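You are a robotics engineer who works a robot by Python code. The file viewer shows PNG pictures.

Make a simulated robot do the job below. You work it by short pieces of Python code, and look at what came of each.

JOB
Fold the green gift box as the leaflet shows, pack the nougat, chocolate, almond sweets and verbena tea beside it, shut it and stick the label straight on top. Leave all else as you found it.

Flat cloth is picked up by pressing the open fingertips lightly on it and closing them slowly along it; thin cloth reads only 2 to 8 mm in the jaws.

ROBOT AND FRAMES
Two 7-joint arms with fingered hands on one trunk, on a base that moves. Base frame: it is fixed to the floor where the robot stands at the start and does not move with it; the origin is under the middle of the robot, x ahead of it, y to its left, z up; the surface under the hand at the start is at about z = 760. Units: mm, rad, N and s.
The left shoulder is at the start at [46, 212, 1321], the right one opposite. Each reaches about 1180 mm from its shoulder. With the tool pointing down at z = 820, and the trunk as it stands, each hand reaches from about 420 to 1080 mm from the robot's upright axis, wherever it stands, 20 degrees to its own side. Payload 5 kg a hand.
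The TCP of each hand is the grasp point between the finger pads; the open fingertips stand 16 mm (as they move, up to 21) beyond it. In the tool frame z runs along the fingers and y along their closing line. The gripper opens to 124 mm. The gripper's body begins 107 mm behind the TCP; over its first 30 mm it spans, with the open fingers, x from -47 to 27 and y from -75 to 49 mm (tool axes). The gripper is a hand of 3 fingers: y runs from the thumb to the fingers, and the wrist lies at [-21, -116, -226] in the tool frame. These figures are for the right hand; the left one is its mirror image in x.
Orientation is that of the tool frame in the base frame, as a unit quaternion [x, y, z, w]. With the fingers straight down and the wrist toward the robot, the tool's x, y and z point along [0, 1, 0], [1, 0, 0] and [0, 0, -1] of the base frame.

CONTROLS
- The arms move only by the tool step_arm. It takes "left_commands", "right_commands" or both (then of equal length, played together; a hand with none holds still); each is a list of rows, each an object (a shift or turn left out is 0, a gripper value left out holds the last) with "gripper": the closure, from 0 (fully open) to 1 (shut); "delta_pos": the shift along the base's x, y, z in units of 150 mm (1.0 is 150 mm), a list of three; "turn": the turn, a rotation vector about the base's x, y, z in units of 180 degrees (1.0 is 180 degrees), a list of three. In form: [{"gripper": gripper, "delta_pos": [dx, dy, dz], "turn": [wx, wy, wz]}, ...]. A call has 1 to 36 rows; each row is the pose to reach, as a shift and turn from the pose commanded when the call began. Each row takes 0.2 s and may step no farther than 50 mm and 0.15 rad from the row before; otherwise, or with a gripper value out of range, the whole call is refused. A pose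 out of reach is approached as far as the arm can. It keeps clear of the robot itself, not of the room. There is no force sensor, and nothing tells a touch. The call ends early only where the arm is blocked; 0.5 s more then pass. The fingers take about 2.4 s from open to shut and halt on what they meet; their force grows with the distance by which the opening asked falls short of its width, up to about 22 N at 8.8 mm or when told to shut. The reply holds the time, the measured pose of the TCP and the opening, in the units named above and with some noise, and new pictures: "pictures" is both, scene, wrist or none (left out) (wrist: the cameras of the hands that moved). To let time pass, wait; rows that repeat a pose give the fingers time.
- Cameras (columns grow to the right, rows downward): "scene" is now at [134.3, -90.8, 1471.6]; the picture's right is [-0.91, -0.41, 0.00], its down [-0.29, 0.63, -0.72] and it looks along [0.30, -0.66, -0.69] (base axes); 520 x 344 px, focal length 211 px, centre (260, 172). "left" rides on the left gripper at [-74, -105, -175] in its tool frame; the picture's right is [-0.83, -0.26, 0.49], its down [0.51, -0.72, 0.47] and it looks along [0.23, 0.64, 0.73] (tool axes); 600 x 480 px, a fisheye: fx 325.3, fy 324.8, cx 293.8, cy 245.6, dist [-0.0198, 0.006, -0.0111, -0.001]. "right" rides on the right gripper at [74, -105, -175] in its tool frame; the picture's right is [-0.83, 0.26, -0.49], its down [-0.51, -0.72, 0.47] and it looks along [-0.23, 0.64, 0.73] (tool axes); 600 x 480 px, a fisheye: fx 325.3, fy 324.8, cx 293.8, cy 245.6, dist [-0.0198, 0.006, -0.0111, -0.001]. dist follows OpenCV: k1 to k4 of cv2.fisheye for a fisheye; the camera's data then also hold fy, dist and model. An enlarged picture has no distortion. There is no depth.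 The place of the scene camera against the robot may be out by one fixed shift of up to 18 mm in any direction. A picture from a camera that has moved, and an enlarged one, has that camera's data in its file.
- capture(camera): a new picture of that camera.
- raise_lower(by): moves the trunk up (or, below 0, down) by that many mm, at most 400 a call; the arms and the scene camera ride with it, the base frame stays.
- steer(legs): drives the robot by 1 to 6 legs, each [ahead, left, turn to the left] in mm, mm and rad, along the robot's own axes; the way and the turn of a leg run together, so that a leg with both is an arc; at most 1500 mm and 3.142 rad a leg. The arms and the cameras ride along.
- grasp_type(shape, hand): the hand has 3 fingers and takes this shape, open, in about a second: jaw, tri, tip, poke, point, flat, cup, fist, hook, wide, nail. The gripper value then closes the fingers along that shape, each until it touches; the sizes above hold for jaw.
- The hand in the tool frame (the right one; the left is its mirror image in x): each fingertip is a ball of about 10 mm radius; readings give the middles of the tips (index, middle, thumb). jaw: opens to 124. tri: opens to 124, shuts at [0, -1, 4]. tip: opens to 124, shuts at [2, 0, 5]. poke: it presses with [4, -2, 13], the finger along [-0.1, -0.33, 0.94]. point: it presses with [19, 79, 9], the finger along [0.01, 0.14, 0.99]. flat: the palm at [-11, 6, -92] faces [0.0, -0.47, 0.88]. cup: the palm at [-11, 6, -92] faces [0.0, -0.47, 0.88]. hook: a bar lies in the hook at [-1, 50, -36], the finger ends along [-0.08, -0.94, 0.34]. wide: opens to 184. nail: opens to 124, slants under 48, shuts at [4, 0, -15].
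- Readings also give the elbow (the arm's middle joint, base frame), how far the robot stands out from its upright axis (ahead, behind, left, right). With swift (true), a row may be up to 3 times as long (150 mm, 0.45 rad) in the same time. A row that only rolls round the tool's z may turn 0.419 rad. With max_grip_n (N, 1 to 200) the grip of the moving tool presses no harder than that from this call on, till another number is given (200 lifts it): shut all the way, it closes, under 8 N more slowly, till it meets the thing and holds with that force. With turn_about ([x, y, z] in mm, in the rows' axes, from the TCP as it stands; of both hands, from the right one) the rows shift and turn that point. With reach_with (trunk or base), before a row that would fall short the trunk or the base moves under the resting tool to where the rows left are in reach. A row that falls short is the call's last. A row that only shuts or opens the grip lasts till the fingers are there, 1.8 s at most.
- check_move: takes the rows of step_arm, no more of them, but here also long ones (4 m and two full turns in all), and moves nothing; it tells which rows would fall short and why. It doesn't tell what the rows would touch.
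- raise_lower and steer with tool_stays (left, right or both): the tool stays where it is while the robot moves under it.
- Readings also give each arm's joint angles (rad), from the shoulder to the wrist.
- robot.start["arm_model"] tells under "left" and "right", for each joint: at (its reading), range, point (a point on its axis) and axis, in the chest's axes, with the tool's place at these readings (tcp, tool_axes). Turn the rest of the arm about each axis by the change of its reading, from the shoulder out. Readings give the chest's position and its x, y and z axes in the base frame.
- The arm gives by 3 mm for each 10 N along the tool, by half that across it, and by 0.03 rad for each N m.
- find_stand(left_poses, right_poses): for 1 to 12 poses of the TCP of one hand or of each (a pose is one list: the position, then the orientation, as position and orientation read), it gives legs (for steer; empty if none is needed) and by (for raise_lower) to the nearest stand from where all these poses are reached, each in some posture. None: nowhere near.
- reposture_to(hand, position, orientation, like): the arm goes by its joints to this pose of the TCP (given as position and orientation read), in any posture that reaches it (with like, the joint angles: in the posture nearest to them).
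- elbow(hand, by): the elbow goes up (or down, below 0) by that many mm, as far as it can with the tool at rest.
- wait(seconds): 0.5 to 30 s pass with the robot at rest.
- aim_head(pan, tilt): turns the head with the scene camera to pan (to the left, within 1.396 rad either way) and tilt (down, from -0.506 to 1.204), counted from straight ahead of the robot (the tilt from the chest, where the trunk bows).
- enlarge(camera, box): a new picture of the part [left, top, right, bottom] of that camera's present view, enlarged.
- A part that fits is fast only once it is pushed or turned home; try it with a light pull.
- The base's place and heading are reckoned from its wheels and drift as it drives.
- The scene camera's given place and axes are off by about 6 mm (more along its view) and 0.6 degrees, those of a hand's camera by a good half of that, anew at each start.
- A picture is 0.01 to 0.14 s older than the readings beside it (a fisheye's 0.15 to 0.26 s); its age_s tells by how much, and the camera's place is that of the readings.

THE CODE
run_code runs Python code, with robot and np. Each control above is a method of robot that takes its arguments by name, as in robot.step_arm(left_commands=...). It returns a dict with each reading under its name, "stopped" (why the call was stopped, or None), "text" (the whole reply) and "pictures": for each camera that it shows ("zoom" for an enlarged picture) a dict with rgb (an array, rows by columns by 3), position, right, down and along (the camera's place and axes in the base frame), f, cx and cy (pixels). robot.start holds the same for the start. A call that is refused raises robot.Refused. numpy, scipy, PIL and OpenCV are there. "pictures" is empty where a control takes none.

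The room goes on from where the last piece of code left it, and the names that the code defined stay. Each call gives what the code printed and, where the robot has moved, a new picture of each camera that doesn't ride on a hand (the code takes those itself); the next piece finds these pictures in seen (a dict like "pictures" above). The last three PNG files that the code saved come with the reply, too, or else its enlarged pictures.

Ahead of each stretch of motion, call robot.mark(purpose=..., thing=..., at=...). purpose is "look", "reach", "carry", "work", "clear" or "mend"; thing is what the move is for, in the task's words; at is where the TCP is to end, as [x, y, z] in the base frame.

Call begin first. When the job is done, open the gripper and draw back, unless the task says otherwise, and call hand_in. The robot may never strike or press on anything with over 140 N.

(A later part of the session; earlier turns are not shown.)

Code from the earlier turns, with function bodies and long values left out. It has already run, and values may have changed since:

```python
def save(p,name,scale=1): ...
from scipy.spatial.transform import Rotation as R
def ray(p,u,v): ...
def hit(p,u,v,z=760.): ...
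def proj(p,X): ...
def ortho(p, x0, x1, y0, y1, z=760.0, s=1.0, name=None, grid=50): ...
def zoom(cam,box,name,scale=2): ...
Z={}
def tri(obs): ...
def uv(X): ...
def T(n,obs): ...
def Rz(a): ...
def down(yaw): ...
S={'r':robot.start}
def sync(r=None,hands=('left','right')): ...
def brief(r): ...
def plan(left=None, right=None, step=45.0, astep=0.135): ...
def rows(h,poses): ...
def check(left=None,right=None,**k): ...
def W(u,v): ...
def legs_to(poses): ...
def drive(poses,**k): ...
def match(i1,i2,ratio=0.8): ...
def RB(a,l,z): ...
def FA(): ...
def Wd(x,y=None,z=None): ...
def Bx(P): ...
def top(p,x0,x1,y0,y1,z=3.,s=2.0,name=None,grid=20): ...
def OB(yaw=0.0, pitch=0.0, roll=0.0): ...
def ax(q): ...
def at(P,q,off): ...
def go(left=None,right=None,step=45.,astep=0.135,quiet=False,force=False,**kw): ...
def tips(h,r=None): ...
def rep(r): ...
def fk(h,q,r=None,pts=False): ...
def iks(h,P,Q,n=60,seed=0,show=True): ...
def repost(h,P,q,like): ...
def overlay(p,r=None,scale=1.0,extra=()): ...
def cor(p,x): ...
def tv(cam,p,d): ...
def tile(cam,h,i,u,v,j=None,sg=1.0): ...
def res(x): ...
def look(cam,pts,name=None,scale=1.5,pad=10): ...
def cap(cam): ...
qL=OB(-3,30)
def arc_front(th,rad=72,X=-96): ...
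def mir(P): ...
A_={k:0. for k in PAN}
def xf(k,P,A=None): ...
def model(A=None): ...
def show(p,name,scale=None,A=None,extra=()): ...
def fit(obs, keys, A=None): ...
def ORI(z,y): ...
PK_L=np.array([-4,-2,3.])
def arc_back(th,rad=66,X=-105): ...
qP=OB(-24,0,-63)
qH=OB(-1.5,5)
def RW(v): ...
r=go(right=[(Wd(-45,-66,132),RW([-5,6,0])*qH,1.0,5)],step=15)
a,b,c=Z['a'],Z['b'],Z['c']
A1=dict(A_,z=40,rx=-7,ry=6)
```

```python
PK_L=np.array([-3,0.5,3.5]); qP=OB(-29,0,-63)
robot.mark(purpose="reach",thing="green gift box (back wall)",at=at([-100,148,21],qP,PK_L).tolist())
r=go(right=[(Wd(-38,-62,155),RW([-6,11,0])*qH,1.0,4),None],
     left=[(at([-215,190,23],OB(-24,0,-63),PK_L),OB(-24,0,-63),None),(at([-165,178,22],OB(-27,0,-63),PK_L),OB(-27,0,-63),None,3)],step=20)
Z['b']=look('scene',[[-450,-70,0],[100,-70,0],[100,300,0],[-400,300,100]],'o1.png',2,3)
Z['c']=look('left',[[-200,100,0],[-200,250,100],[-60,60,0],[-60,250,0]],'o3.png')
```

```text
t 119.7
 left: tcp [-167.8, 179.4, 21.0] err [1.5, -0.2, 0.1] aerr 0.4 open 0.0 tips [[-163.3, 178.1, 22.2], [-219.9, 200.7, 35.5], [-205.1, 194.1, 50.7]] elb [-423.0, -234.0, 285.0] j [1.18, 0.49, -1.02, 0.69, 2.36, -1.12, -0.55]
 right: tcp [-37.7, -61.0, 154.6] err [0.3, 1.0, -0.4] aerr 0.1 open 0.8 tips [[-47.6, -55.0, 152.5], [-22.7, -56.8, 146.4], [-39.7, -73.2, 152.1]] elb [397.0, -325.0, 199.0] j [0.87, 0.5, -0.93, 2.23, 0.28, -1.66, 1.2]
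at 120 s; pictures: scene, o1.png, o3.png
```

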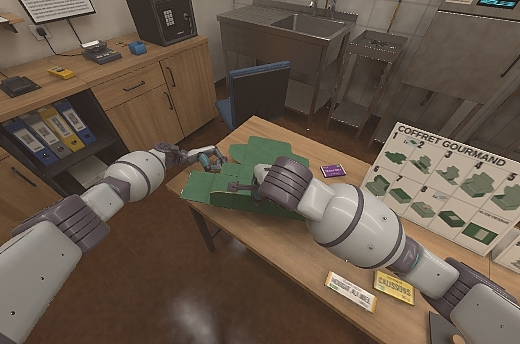

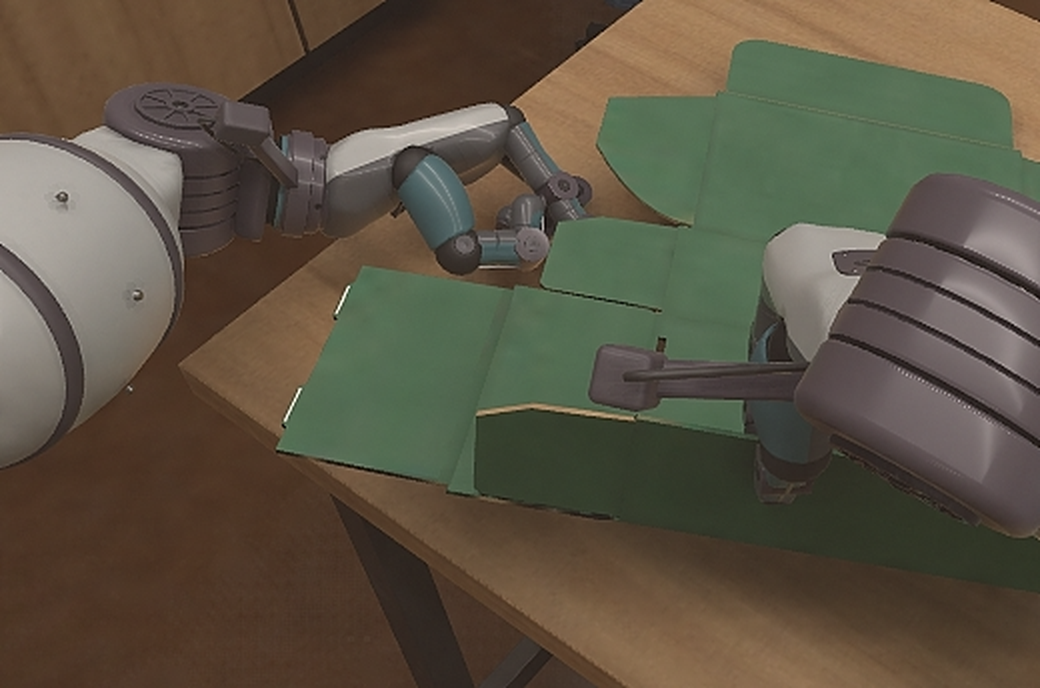

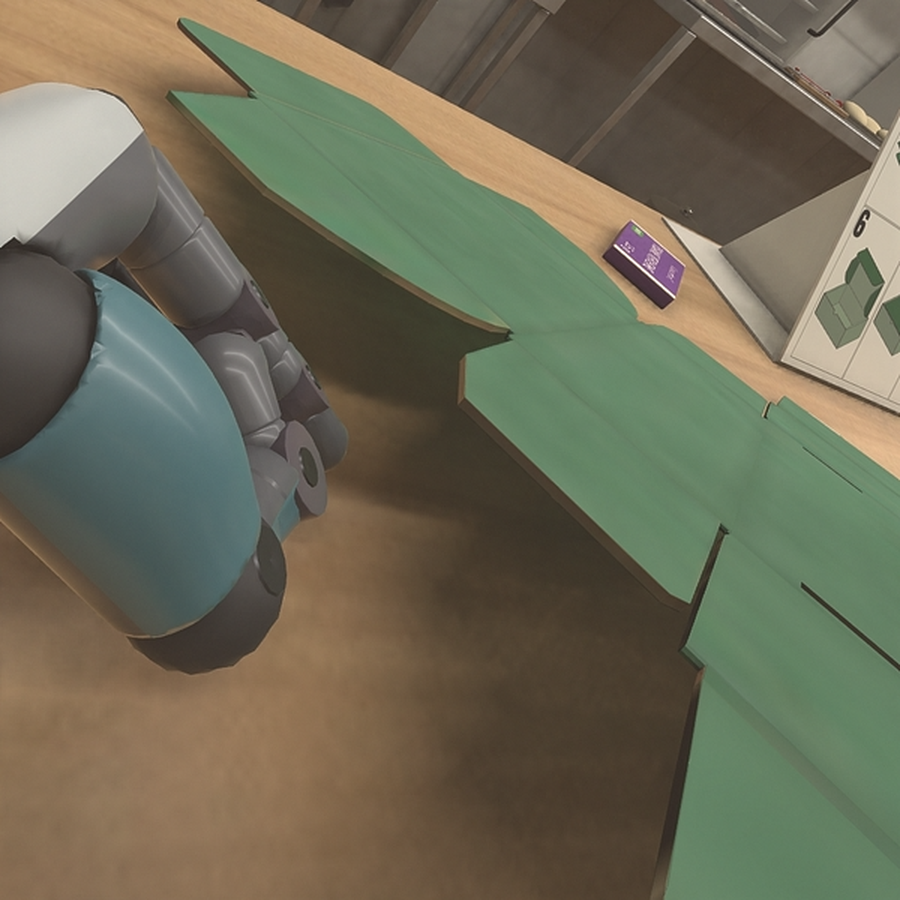

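```python
r=go(left=[(at([-122,214,22],qP,PK_L),qP,None,3),None],right=[None,(Wd(-46,-78,110),RW([3,7,0])*qH,1.0,3)],step=20,quiet=True)
r=go(right=[(Wd(-50,-88,80),RW([8,4,0])*qH,1.0,3)],step=20)
Z['b']=look('scene',[[-350,-170,0],[300,-170,0],[300,380,100],[-300,380,100]],'o1.png',2,3)
Z['c']=look('left',[[-200,100,0],[-200,250,100],[-60,-70,0],[-60,250,0]],'o3.png')
Z['a']=look('right',[[-300,-100,0],[-300,250,100],[0,-100,0],[0,250,0]],'o2.png')
```

```text
t 122.9
 left: tcp [-124.6, 215.3, 21.3] err [1.6, -0.4, 0.4] aerr 0.3 open 0.0 tips [[-119.7, 213.6, 24.3], [-175.9, 238.7, 35.7], [-161.4, 231.5, 50.9]] elb [-313.0, -168.0, 317.0] j [1.31, 0.24, -1.04, 0.24, 2.36, -1.28, -0.68]
 right: tcp [-50.1, -88.1, 81.7] err [-0.1, -0.1, 1.7] aerr 0.4 open 0.7 tips [[-59.1, -80.3, 80.7], [-35.6, -83.4, 77.3], [-51.7, -99.3, 76.2]] elb [402.0, -368.0, 172.0] j [0.77, 0.51, -1.16, 2.21, -0.19, -1.56, 1.27]
at 123 s; pictures: scene, o1.png, o3.png, o2.png
```

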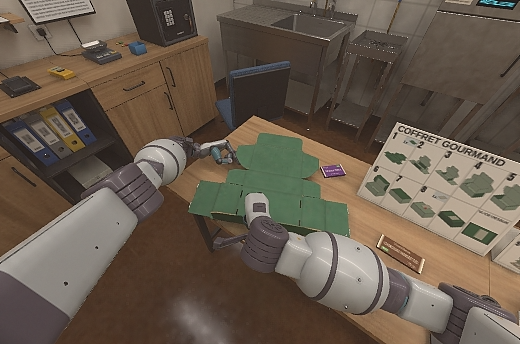

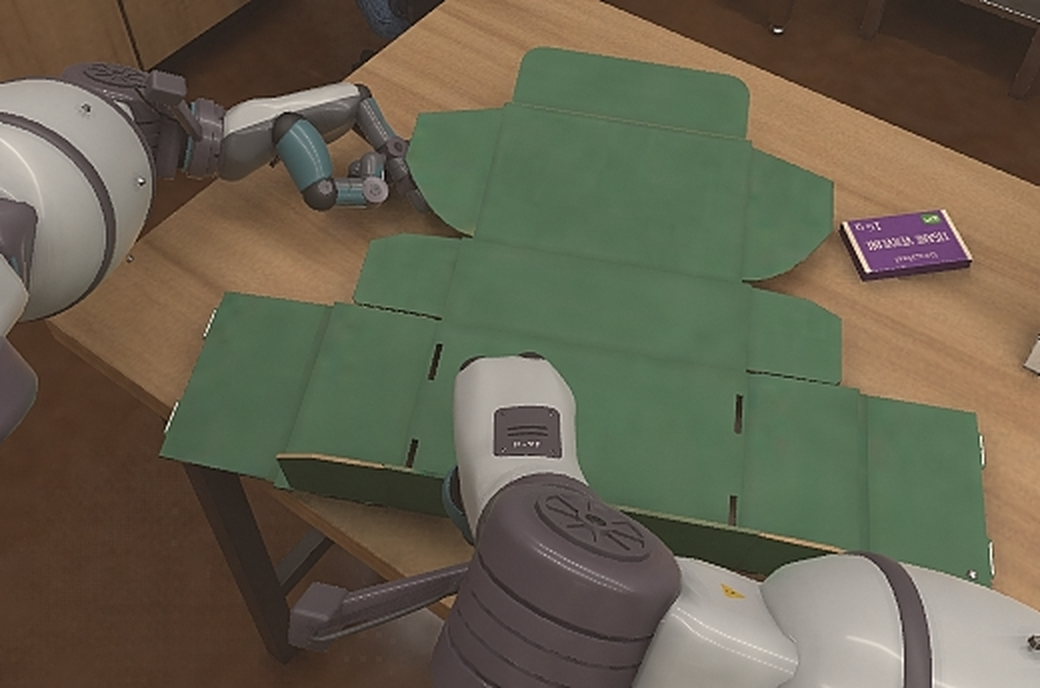

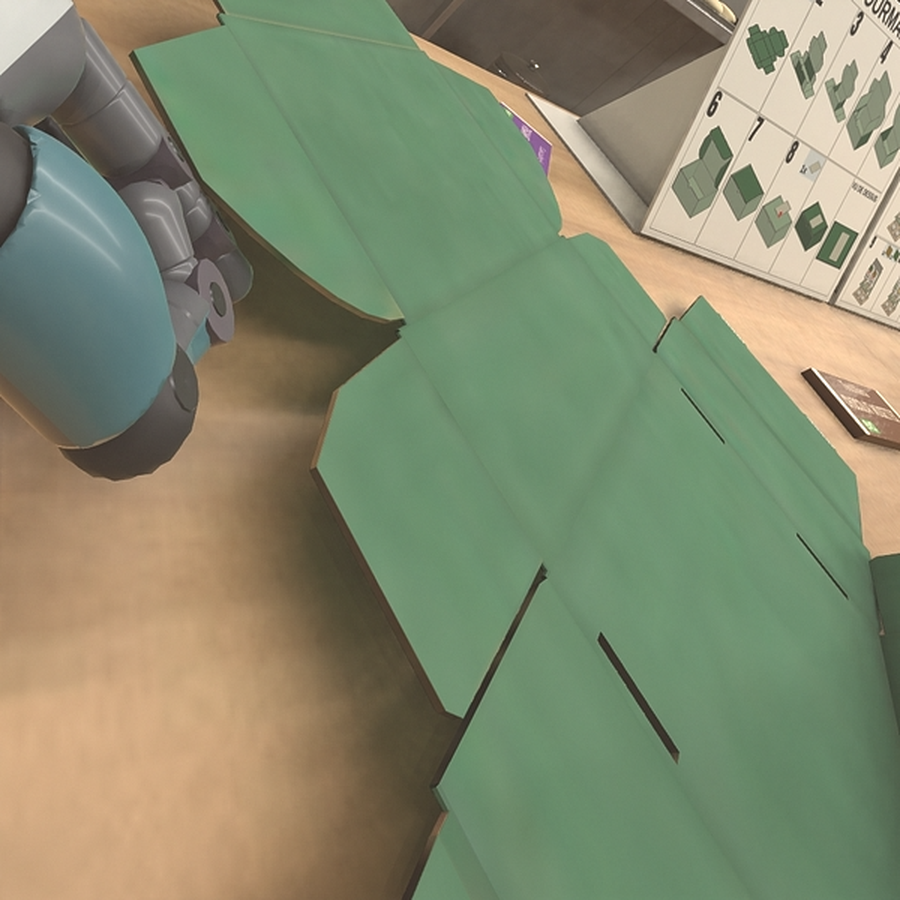

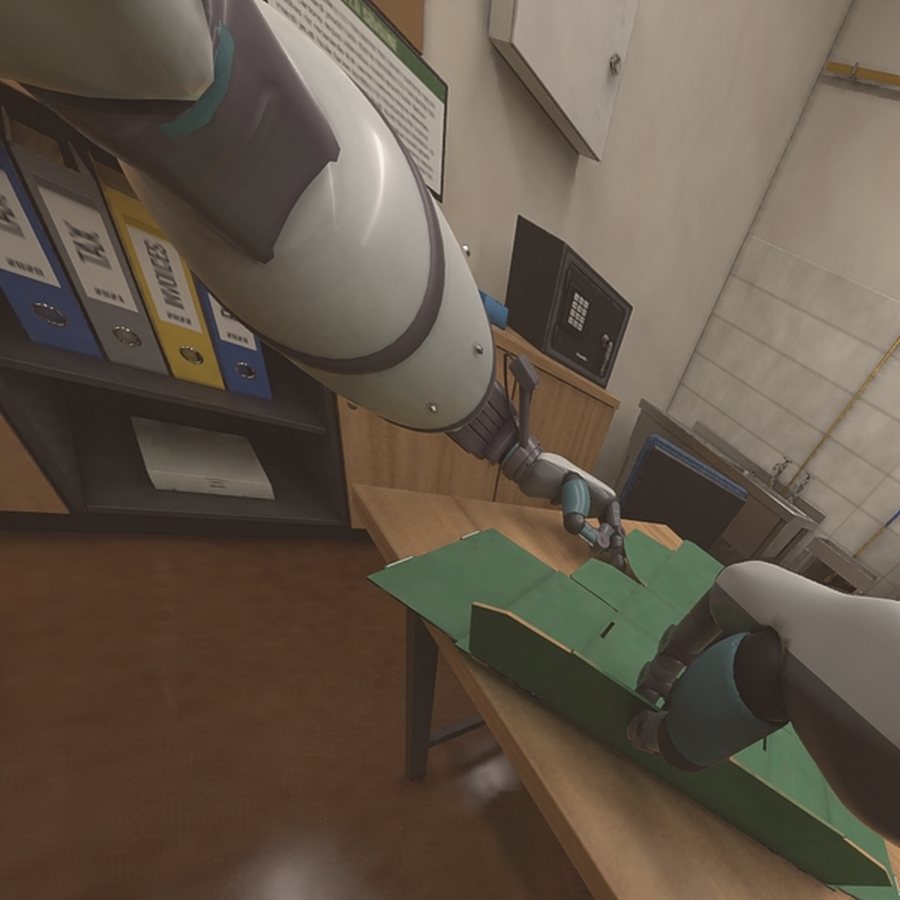

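```python
a,b,c=Z['a'],Z['b'],Z['c']
A1=dict(A_,z=20,rx=8,ry=4,rz=-7)
fit([(c,1.5,(639,697),'base',(-113.5,40.5,1.2)),(c,1.5,(703,415),'base',(113.5,40.5,1.2)),(c,1.5,(822,565),'base',(113.5,-40.5,1.2)),
     (c,1.5,(317,467),'eBL',(-188,138,1.2)),(c,1.5,(136,51),'dL',(-181,274,1.2)),(c,1.5,(222,14),'lid',(-110,304,1.2)),
     (b,2,(435,361),'base',(-113.5,40.5,1.2)),(b,2,(739,413),'base',(113.5,40.5,1.2)),(b,2,(372,241),'eBL',(-188,138,1.2)),(b,2,(225,293),'IL',(-286,71,1.2)),(b,2,(160,456),'IL',(-286,-71,1.2)),(b,2,(418,114),'dL',(-181,274,1.2)),(b,2,(833,181),'dR',(181,274,1.2)),(b,2,(976,412),'IR',(286,71,1.2)),
     (a,1.5,(368,578),'IL',(-286,-71,1.2)),(a,1.5,(492,530),'IL',(-286,71,1.2)),(a,1.5,(474,603),'eFL',(-187.6,-139.5,0))],['x','y','z','rx','ry','rz','F','B','lid','SL','SR','dL'],A1)
for k,p in (('base',(-117,-75)),('base',(117,-75)),('base',(-117,75)),('B',(-117,156)),('eBL',(-188,138)),('dL',(-150,180)),('dL',(-181,222)),('dL',(-181,274)),('dR',(181,274)),('IL',(-286,71))): print(k,p,xf(k,p,A1).round())
```

```text
{'x': 8.1, 'y': -9.1, 'z': 15.2, 'rx': 4.1, 'ry': 3.0, 'rz': -9.0, 'F': 79.9, 'B': 1.9, 'lid': 1.5, 'SL': -1.5, 'SR': 2.1, 'dL': 3.3} res [0.7 1.1 1.6 0.8 3.2 1.5 0.8 0.5 1.1 2.4 1.9 0.1 0.7 0.4 0.8 2.3 0.2]
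base (-117, -75) [-119.  -65.   19.]
base (117, -75) [ 112. -101.    6.]
base (-117, 75) [-95.  83.  30.]
B (-117, 156) [-83. 162.  38.]
eBL (-188, 138) [-155.  156.   40.]
dL (-150, 180) [-111.  191.   45.]
dL (-181, 222) [-135.  236.   54.]
dL (-181, 274) [-126.  287.   60.]
dR (181, 274) [230. 232.  35.]
IL (-286, 71) [-263.  105.   35.]
at 123 s; pictures: none, as the robot has not moved
```

```python
robot.mark(purpose="mend",thing="green gift box (back wall)",at=Wd(-36,-62,168).tolist())
qH=OB(3,5)
r=go(right=[(Wd(-42,-72,130),RW([-3,9,0])*OB(-1,5),1.0,3),(Wd(-34,-62,170),RW([-7,14,0])*qH,1.0,4)],
     left=[(at([-150,196,22],qP,PK_L),qP,None),(at([-168,176,22],qP,PK_L),qP,None)],step=20)
Z['b']=look('scene',[[-350,-170,0],[300,-170,0],[300,380,100],[-300,380,100]],'o1.png',2,3)
Z['c']=look('left',[[-200,100,0],[-200,250,100],[-60,-70,0],[-60,250,0]],'o3.png')
Z['a']=look('right',[[-300,-100,0],[-300,250,100],[0,-100,0],[0,250,0]],'o2.png')
```

```text
t 125.5
 left: tcp [-174.6, 177.2, 20.8] err [-2.5, -0.5, -0.1] aerr 0.3 open 0.0 tips [[-169.6, 174.8, 23.6], [-225.9, 200.6, 35.3], [-212.4, 192.6, 51.4]] elb [-414.0, -229.0, 292.0] j [1.19, 0.46, -1.0, 0.62, 2.33, -1.19, -0.57]
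 right: tcp [-33.7, -62.8, 170.3] err [0.3, -0.8, 0.3] aerr 0.2 open 0.4 tips [[-43.8, -55.4, 168.7], [-20.4, -59.6, 163.4], [-34.8, -75.2, 167.9]] elb [421.0, -331.0, 213.0] j [0.87, 0.55, -0.89, 2.25, 0.39, -1.56, 1.16]
at 126 s; pictures: scene, o1.png, o3.png, o2.png
```

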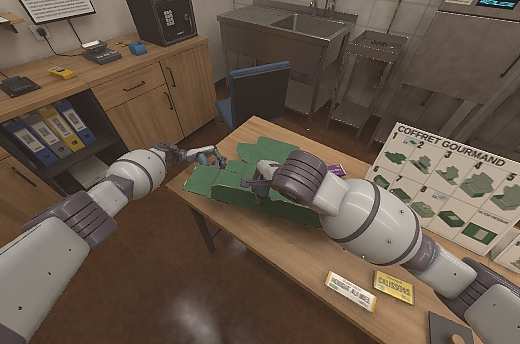

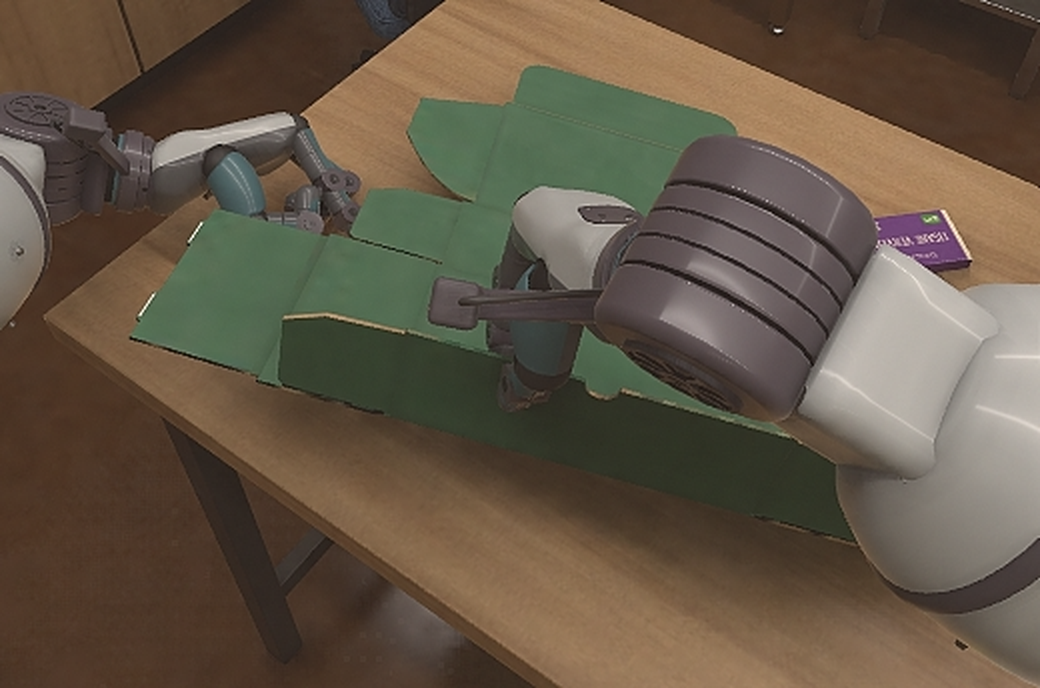

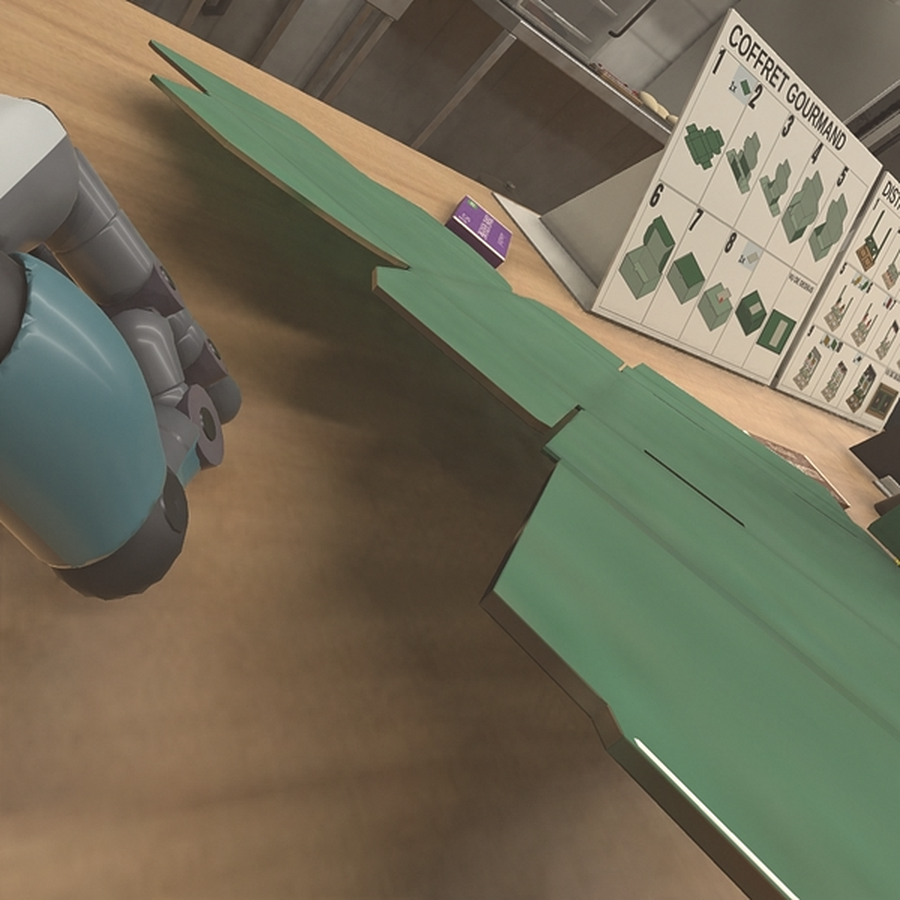

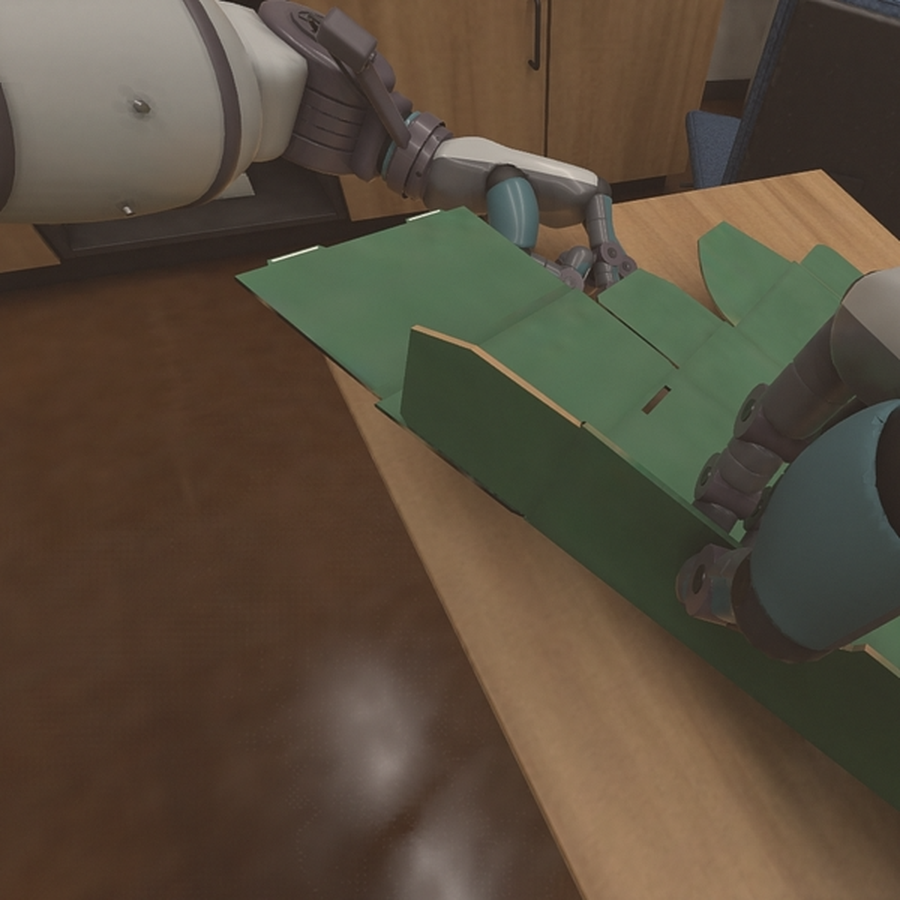

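```python
a,b,c=Z['a'],Z['b'],Z['c']
A1=dict(A_,z=60,rx=-10,ry=12,rz=-5)
fit([(c,1.5,(695,488),'base',(-113.5,40.5,1.2)),(c,1.5,(378,287),'eBL',(-188,138,1.2)),(c,1.5,(155,75),'dL',(-181,274,1.2)),(c,1.5,(492,590),'IL',(-286,71,1.2)),
     (b,2,(369,197),'eBL',(-188,138,1.2)),(b,2,(218,209),'IL',(-286,71,1.2)),(b,2,(131,336),'IL',(-286,-71,1.2)),(b,2,(421,98),'dL',(-181,274,1.2)),(b,2,(407,331),'F',(-117,-157,0)),
     (a,1.5,(235,276),'IL',(-286,-71,1.2)),(a,1.5,(467,208),'IL',(-286,71,1.2)),(a,1.5,(414,328),'eFL',(-187.6,-139.5,0)),(a,1.5,(656,400),'base',(-113.5,40.5,1.2)),(a,1.5,(723,222),'dL',(-181,274,1.2))],['x','y','z','rx','ry','rz','F','B','SL'],A1)
for k,p in (('base',(-117,-75)),('base',(117,-75)),('base',(-117,75)),('B',(-117,156)),('eBL',(-188,138)),('dL',(-150,180)),('dL',(-181,222)),('dL',(-181,274)),('dR',(181,274)),('IL',(-286,71)),('IR',(286,-71)),('IR',(286,71))): print(k,p,xf(k,p,A1).round())
```

```text
{'x': 10.2, 'y': -3.1, 'z': 78.3, 'rx': -12.4, 'ry': 11.0, 'rz': -9.0, 'F': 81.9, 'B': 5.8, 'SL': 1.3} res [0.8 1.4 1.9 1.2 2.6 2.8 0.9 1.9 2.4 1.9 0.5 1.5 2.7 1.3]
base (-117, -75) [-113.  -55.  118.]
base (117, -75) [114. -96.  78.]
base (-117, 75) [-93.  90.  84.]
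B (-117, 156) [-81. 169.  73.]
eBL (-188, 138) [-152.  164.   88.]
dL (-150, 180) [-109.  198.   76.]
dL (-181, 222) [-133.  245.   76.]
dL (-181, 274) [-125.  296.   69.]
dR (181, 274) [226. 233.   7.]
IL (-286, 71) [-257.  116.  117.]
IR (286, -71) [ 278. -121.   48.]
IR (286, 71) [297.  16.  16.]
at 126 s; pictures: none, as the robot has not moved
```

```python
print([Bx([x,y,762]).round().tolist() for x,y in ((578,-522),(630,-546),(685,-428),(630,-403))])
r=go(right=[(Wd(14,-102,182),RW([-8,16,0])*qH,1.0,5)],step=20)
Z['b']=look('scene',[[-350,-170,0],[400,-170,0],[300,380,100],[-300,380,100]],'o1.png',2,3)
Z['c']=look('left',[[-200,100,0],[-200,250,100],[-60,-70,0],[-60,250,0]],'o3.png')
Z['a']=look('right',[[-300,-100,0],[-300,250,100],[0,-100,0],[0,250,0]],'o2.png')
```

```text
[[411.0, -101.0, 2.0], [375.0, -145.0, 2.0], [475.0, -228.0, 2.0], [513.0, -181.0, 2.0]]
t 127.0
 left: tcp [-174.6, 177.0, 21.2] err [-2.4, -0.7, 0.3] aerr 0.3 open 0.0 tips [[-169.5, 174.6, 24.0], [-225.8, 200.4, 35.7], [-212.4, 192.4, 51.8]] elb [-414.0, -229.0, 292.0] j [1.19, 0.46, -1.0, 0.62, 2.33, -1.19, -0.57]
 right: tcp [14.9, -102.1, 181.5] err [0.9, -0.1, -0.5] aerr 0.1 open 0.9 tips [[4.8, -96.8, 179.6], [28.0, -96.7, 173.9], [13.6, -114.5, 179.4]] elb [477.0, -372.0, 225.0] j [0.79, 0.68, -0.81, 2.38, 0.46, -1.53, 1.18]
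at 127 s; pictures: scene, o1.png, o3.png, o2.png
```

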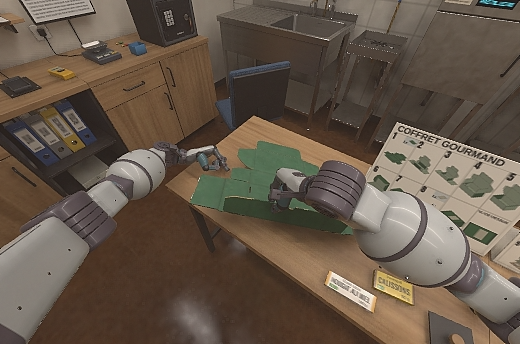

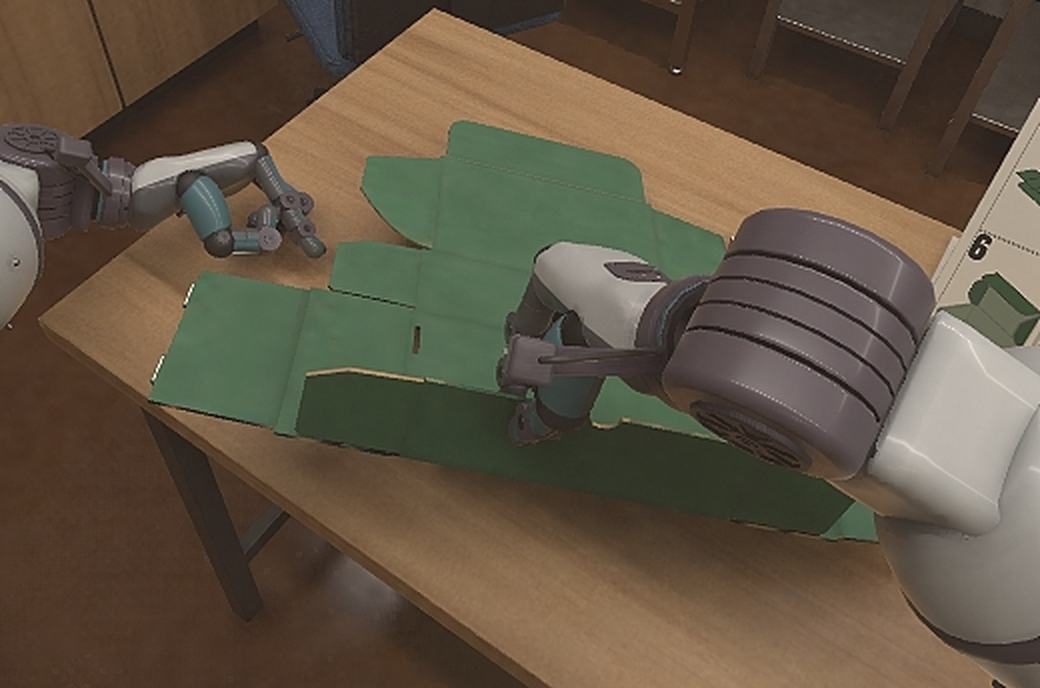

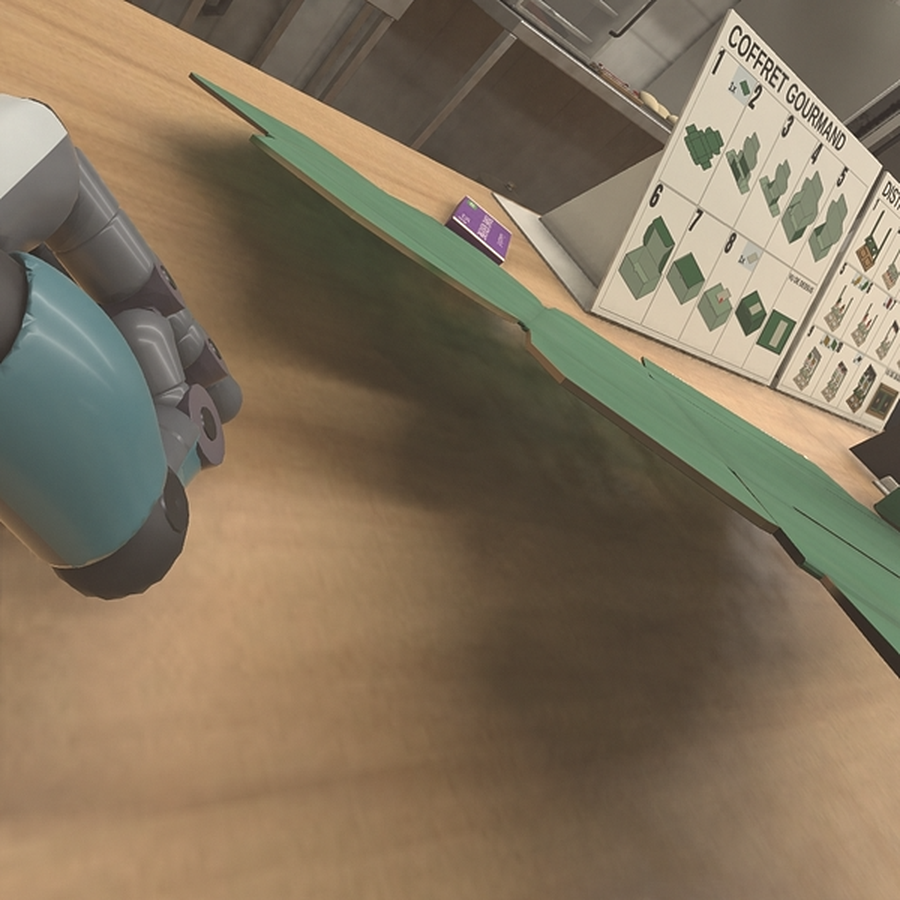

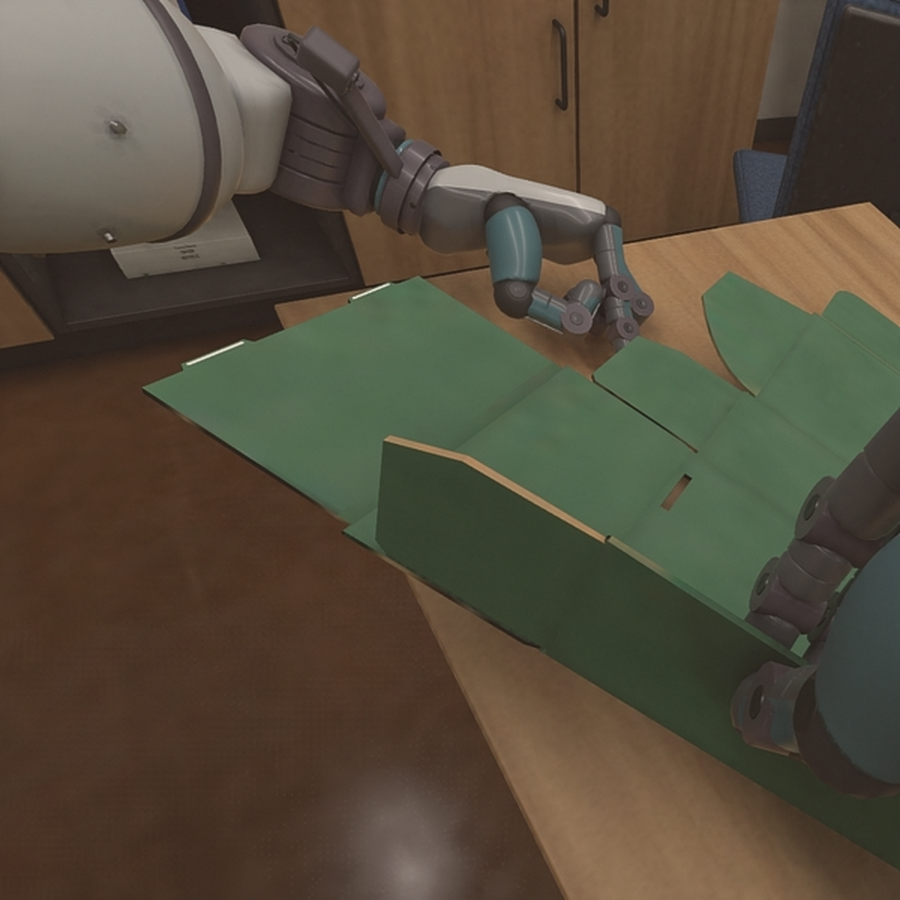

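```python
a,b,c=Z['a'],Z['b'],Z['c']
fit([(c,1.5,(563,375),'eBL',(-188,138,1.2)),(c,1.5,(255,138),'dL',(-181,274,1.2)),
     (b,2,(339,246),'eBL',(-188,138,1.2)),(b,2,(203,271),'IL',(-286,71,1.2)),(b,2,(150,399),'IL',(-286,-71,1.2)),(b,2,(369,156),'dL',(-181,274,1.2)),(b,2,(425,380),'F',(-117,-157,0)),(b,2,(416,340),'base',(-113.5,40.5,1.2)),(b,2,(651,204),'lid',(110,304,1.2)),
     (a,1.5,(142,387),'IL',(-286,-71,1.2)),(a,1.5,(419,276),'IL',(-286,71,1.2)),(a,1.5,(386,439),'eFL',(-187.6,-139.5,0)),(a,1.5,(676,492),'base',(-113.5,40.5,1.2)),(a,1.5,(730,271),'dL',(-181,274,1.2))],['x','y','z','rx','ry','rz','F','B','SL'],A1)
for k,p in (('base',(-117,-75)),('base',(117,-75)),('base',(-117,75)),('B',(-117,156)),('B',(-72,158)),('eBL',(-188,138)),('dL',(-150,180)),('dL',(-181,222)),('dL',(-181,274)),('dR',(181,274)),('IL',(-286,71)),('IR',(286,-71)),('IR',(286,71))): print(k,p,xf(k,p,A1).round())
```

```text
{'x': 48.3, 'y': -37.7, 'z': 85.5, 'rx': -13.4, 'ry': 13.3, 'rz': -2.5, 'F': 80.7, 'B': 4.7, 'SL': 0.1} res [2.3 2.1 0.6 1.8 1.6 3.5 1.2 1.4 0.4 2.3 2.3 1.1 2.1 1.2]
base (-117, -75) [ -67. -102.  132.]
base (117, -75) [ 161. -119.   80.]
base (-117, 75) [-64.  43.  97.]
B (-117, 156) [-61. 123.  84.]
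B (-72, 158) [-18. 122.  73.]
eBL (-188, 138) [-131.  111.  102.]
dL (-150, 180) [-93. 149.  87.]
dL (-181, 222) [-121.  193.   88.]
dL (-181, 274) [-119.  244.   80.]
dR (181, 274) [233. 219.  -1.]
IL (-286, 71) [-229.   51.  136.]
IR (286, -71) [ 325. -127.   41.]
IR (286, 71) [327.  11.   7.]
at 127 s; pictures: none, as the robot has not moved
```

```python
robot.mark(purpose="reach",thing="green gift box (back wall)",at=at([-22,128,22],qP,PK_L).tolist())
qH=OB(0,5)
r=go(left=[(at([-100,150,22],qP,PK_L),qP,None),(at([-24,128,22],qP,PK_L),qP,None)],step=22,quiet=True)
r=go(right=[(Wd(9,-113,128),RW([2,9,0])*qH,1.0,3),(Wd(4,-127,78),RW([12,3,0])*qH,1.0,4)],step=20)
Z['b']=look('scene',[[-350,-170,0],[400,-170,0],[300,380,100],[-300,380,100]],'o1.png',2,3)
Z['c']=look('left',[[-150,100,0],[-150,250,100],[0,-70,0],[0,250,0]],'o3.png')
Z['a']=look('right',[[-250,-100,0],[-250,250,100],[50,-100,0],[50,250,0]],'o2.png')
```

```text
t 130.8
 left: tcp [-30.4, 127.4, 20.9] err [-2.3, -2.3, -0.0] aerr 0.3 open 0.0 tips [[-25.4, 125.0, 23.8], [-81.7, 150.8, 35.4], [-68.2, 142.9, 51.4]] elb [-422.0, -256.0, 260.0] j [1.1, 0.48, -1.09, 1.01, 2.29, -0.87, -0.39]
 right: tcp [3.9, -127.0, 77.4] err [-0.1, -0.0, -0.6] aerr 0.3 open 0.3 tips [[-4.1, -119.9, 75.5], [19.3, -120.8, 73.5], [2.6, -137.8, 71.0]] elb [452.0, -433.0, 181.0] j [0.63, 0.63, -1.13, 2.32, -0.33, -1.49, 1.25]
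at 131 s; pictures: scene, o1.png, o3.png, o2.png
```

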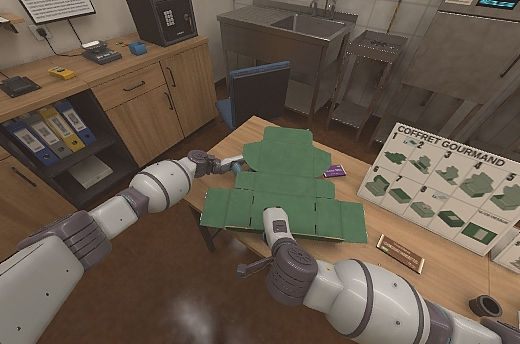

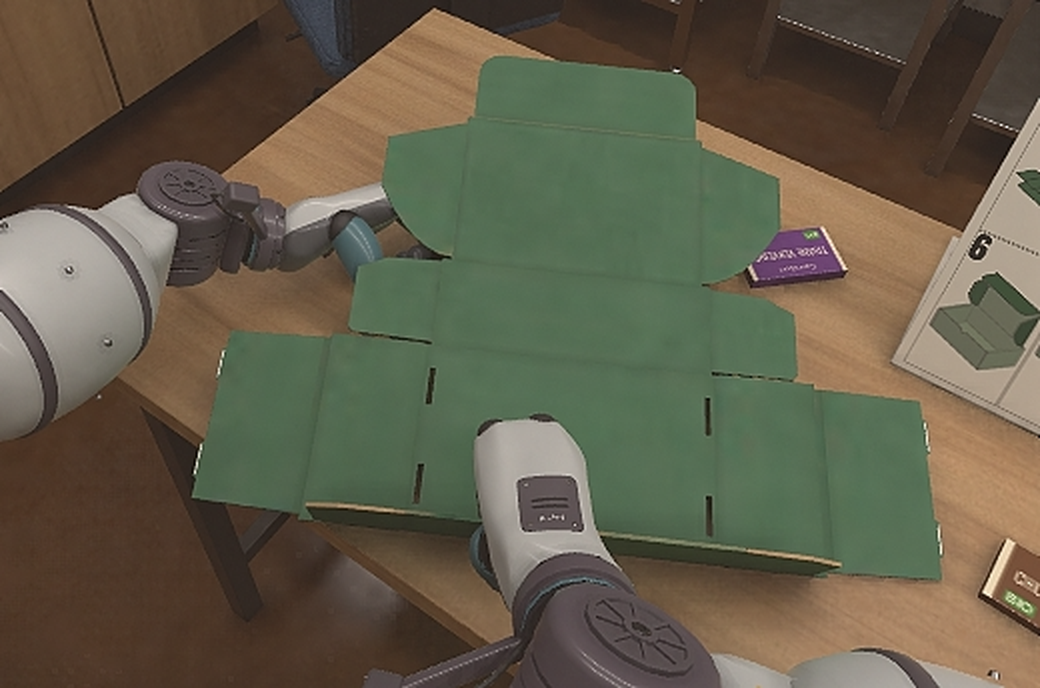

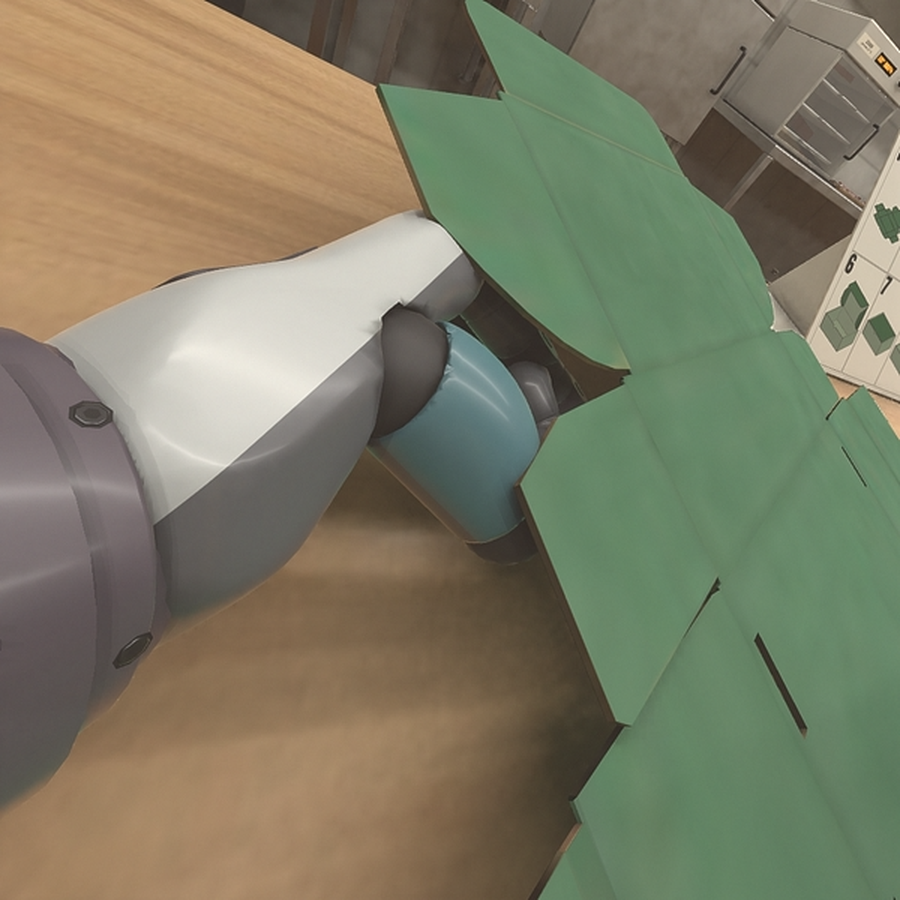

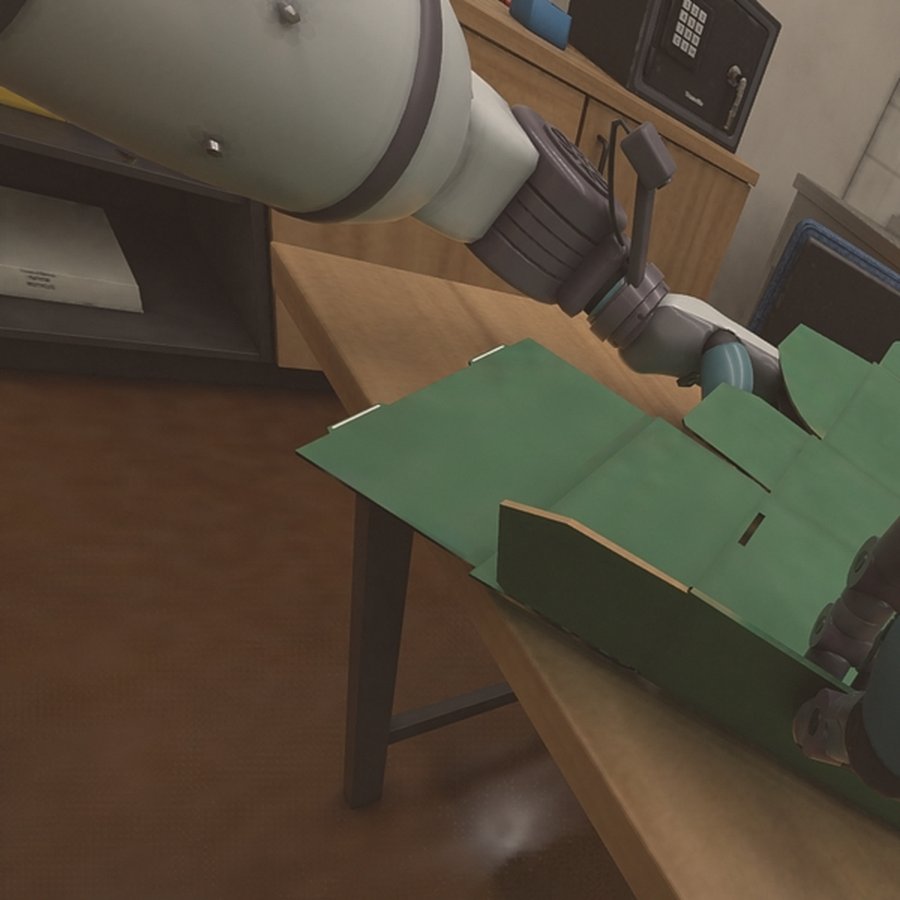

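```python
a,b,c=Z['a'],Z['b'],Z['c']
A1.update(z=30,rx=15,ry=2)
fit([(c,1.5,(524,484),'eBL',(-188,138,1.2)),(c,1.5,(382,85),'dL',(-181,274,1.2)),(c,1.5,(781,684),'base',(-113.5,40.5,1.2)),
     (b,2,(359,267),'eBL',(-188,138,1.2)),(b,2,(231,331),'IL',(-286,71,1.2)),(b,2,(193,495),'IL',(-286,-71,1.2)),(b,2,(387,136),'dL',(-181,274,1.2)),(b,2,(431,385),'base',(-113.5,40.5,1.2)),(b,2,(419,483),'base',(-113.5,-40.5,1.2)),(b,2,(708,415),'base',(113.5,40.5,1.2)),(b,2,(709,515),'base',(113.5,-40.5,1.2)),(b,2,(779,178),'dR',(181,274,1.2)),(b,2,(942,579),'IR',(286,-71,1.2)),
     (a,1.5,(296,450),'IL',(-286,-71,1.2)),(a,1.5,(529,338),'IL',(-286,71,1.2)),(a,1.5,(504,503),'eFL',(-187.6,-139.5,0)),(a,1.5,(752,529),'base',(-113.5,40.5,1.2)),(a,1.5,(801,324),'dL',(-181,274,1.2))],['x','y','z','rx','ry','rz','F','B','SL','SR','lid','eBL'],A1)
for k,p in (('base',(-117,-75)),('base',(117,-75)),('base',(-117,75)),('B',(-117,156)),('B',(-72,158)),('eBL',(-188,138)),('dL',(-181,222)),('IL',(-286,71)),('IR',(286,-71))): print(k,p,xf(k,p,A1).round())
```

```text
{'x': 57.6, 'y': -38.0, 'z': 24.2, 'rx': 13.3, 'ry': 2.4, 'rz': -5.2, 'F': 83.6, 'B': -1.0, 'SL': -1.1, 'SR': 2.6, 'lid': 7.5, 'eBL': 7.3} res [0.6 2.1 0.6 0.4 1.1 2.8 2.  0.7 0.4 1.1 0.3 0.5 0.3 1.2 1.8 0.6 0.8 0.9]
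base (-117, -75) [ -66. -101.   16.]
base (117, -75) [ 167. -121.    4.]
base (-117, 75) [-52.  45.  50.]
B (-117, 156) [-44. 124.  67.]
B (-72, 158) [  1. 122.  65.]
eBL (-188, 138) [-115.  110.   76.]
dL (-181, 222) [-101.  191.   92.]
IL (-286, 71) [-220.   56.   55.]
IR (286, -71) [ 335. -133.    3.]
at 131 s; pictures: none, as the robot has not moved
```

```python
robot.mark(purpose="work",thing="green gift box (back wall)",at=Wd(-25,-96,11).tolist())
go(left=[(at([3,124,22],qP,PK_L),qP,None,2)],quiet=True)
go(right=[(Wd(3,-127,72),None,1.0),(Wd(0,-124,76),None,0.5,3),(Wd(-22,-102,70),OB(-5,6),0.0,4)],quiet=True)
Z['b']=look('scene',[[-350,-170,0],[400,-170,0],[300,380,100],[-300,380,100]],'o1.png',2,3)
Z['a']=look('right',[[-250,-100,0],[-250,250,100],[50,-100,0],[50,250,0]],'o2.png')
Z['c']=look('left',[[-150,100,0],[-150,250,100],[0,-70,0],[0,250,0]],'o3.png'); rep(S['r'])
```

```text
t 133.7
 left: tcp [-3.1, 123.4, 21.2] err [-1.9, -2.4, 0.3] aerr 0.3 open 0.0 tips [[2.0, 120.9, 24.1], [-54.4, 146.7, 35.6], [-41.0, 139.1, 51.2]] elb [-416.0, -255.0, 258.0] j [1.1, 0.47, -1.11, 1.04, 2.28, -0.83, -0.37]
 right: tcp [-23.2, -102.3, 68.7] err [-1.2, -0.3, -1.3] aerr 0.2 open 71.5 tips [[-28.4, -55.3, 68.8], [-3.7, -57.8, 68.7], [-27.1, -150.1, 59.3]] elb [387.0, -389.0, 160.0] j [0.7, 0.47, -1.06, 2.21, -0.13, -1.69, 1.18]
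at 134 s; pictures: scene, o1.png, o2.png, o3.png
```

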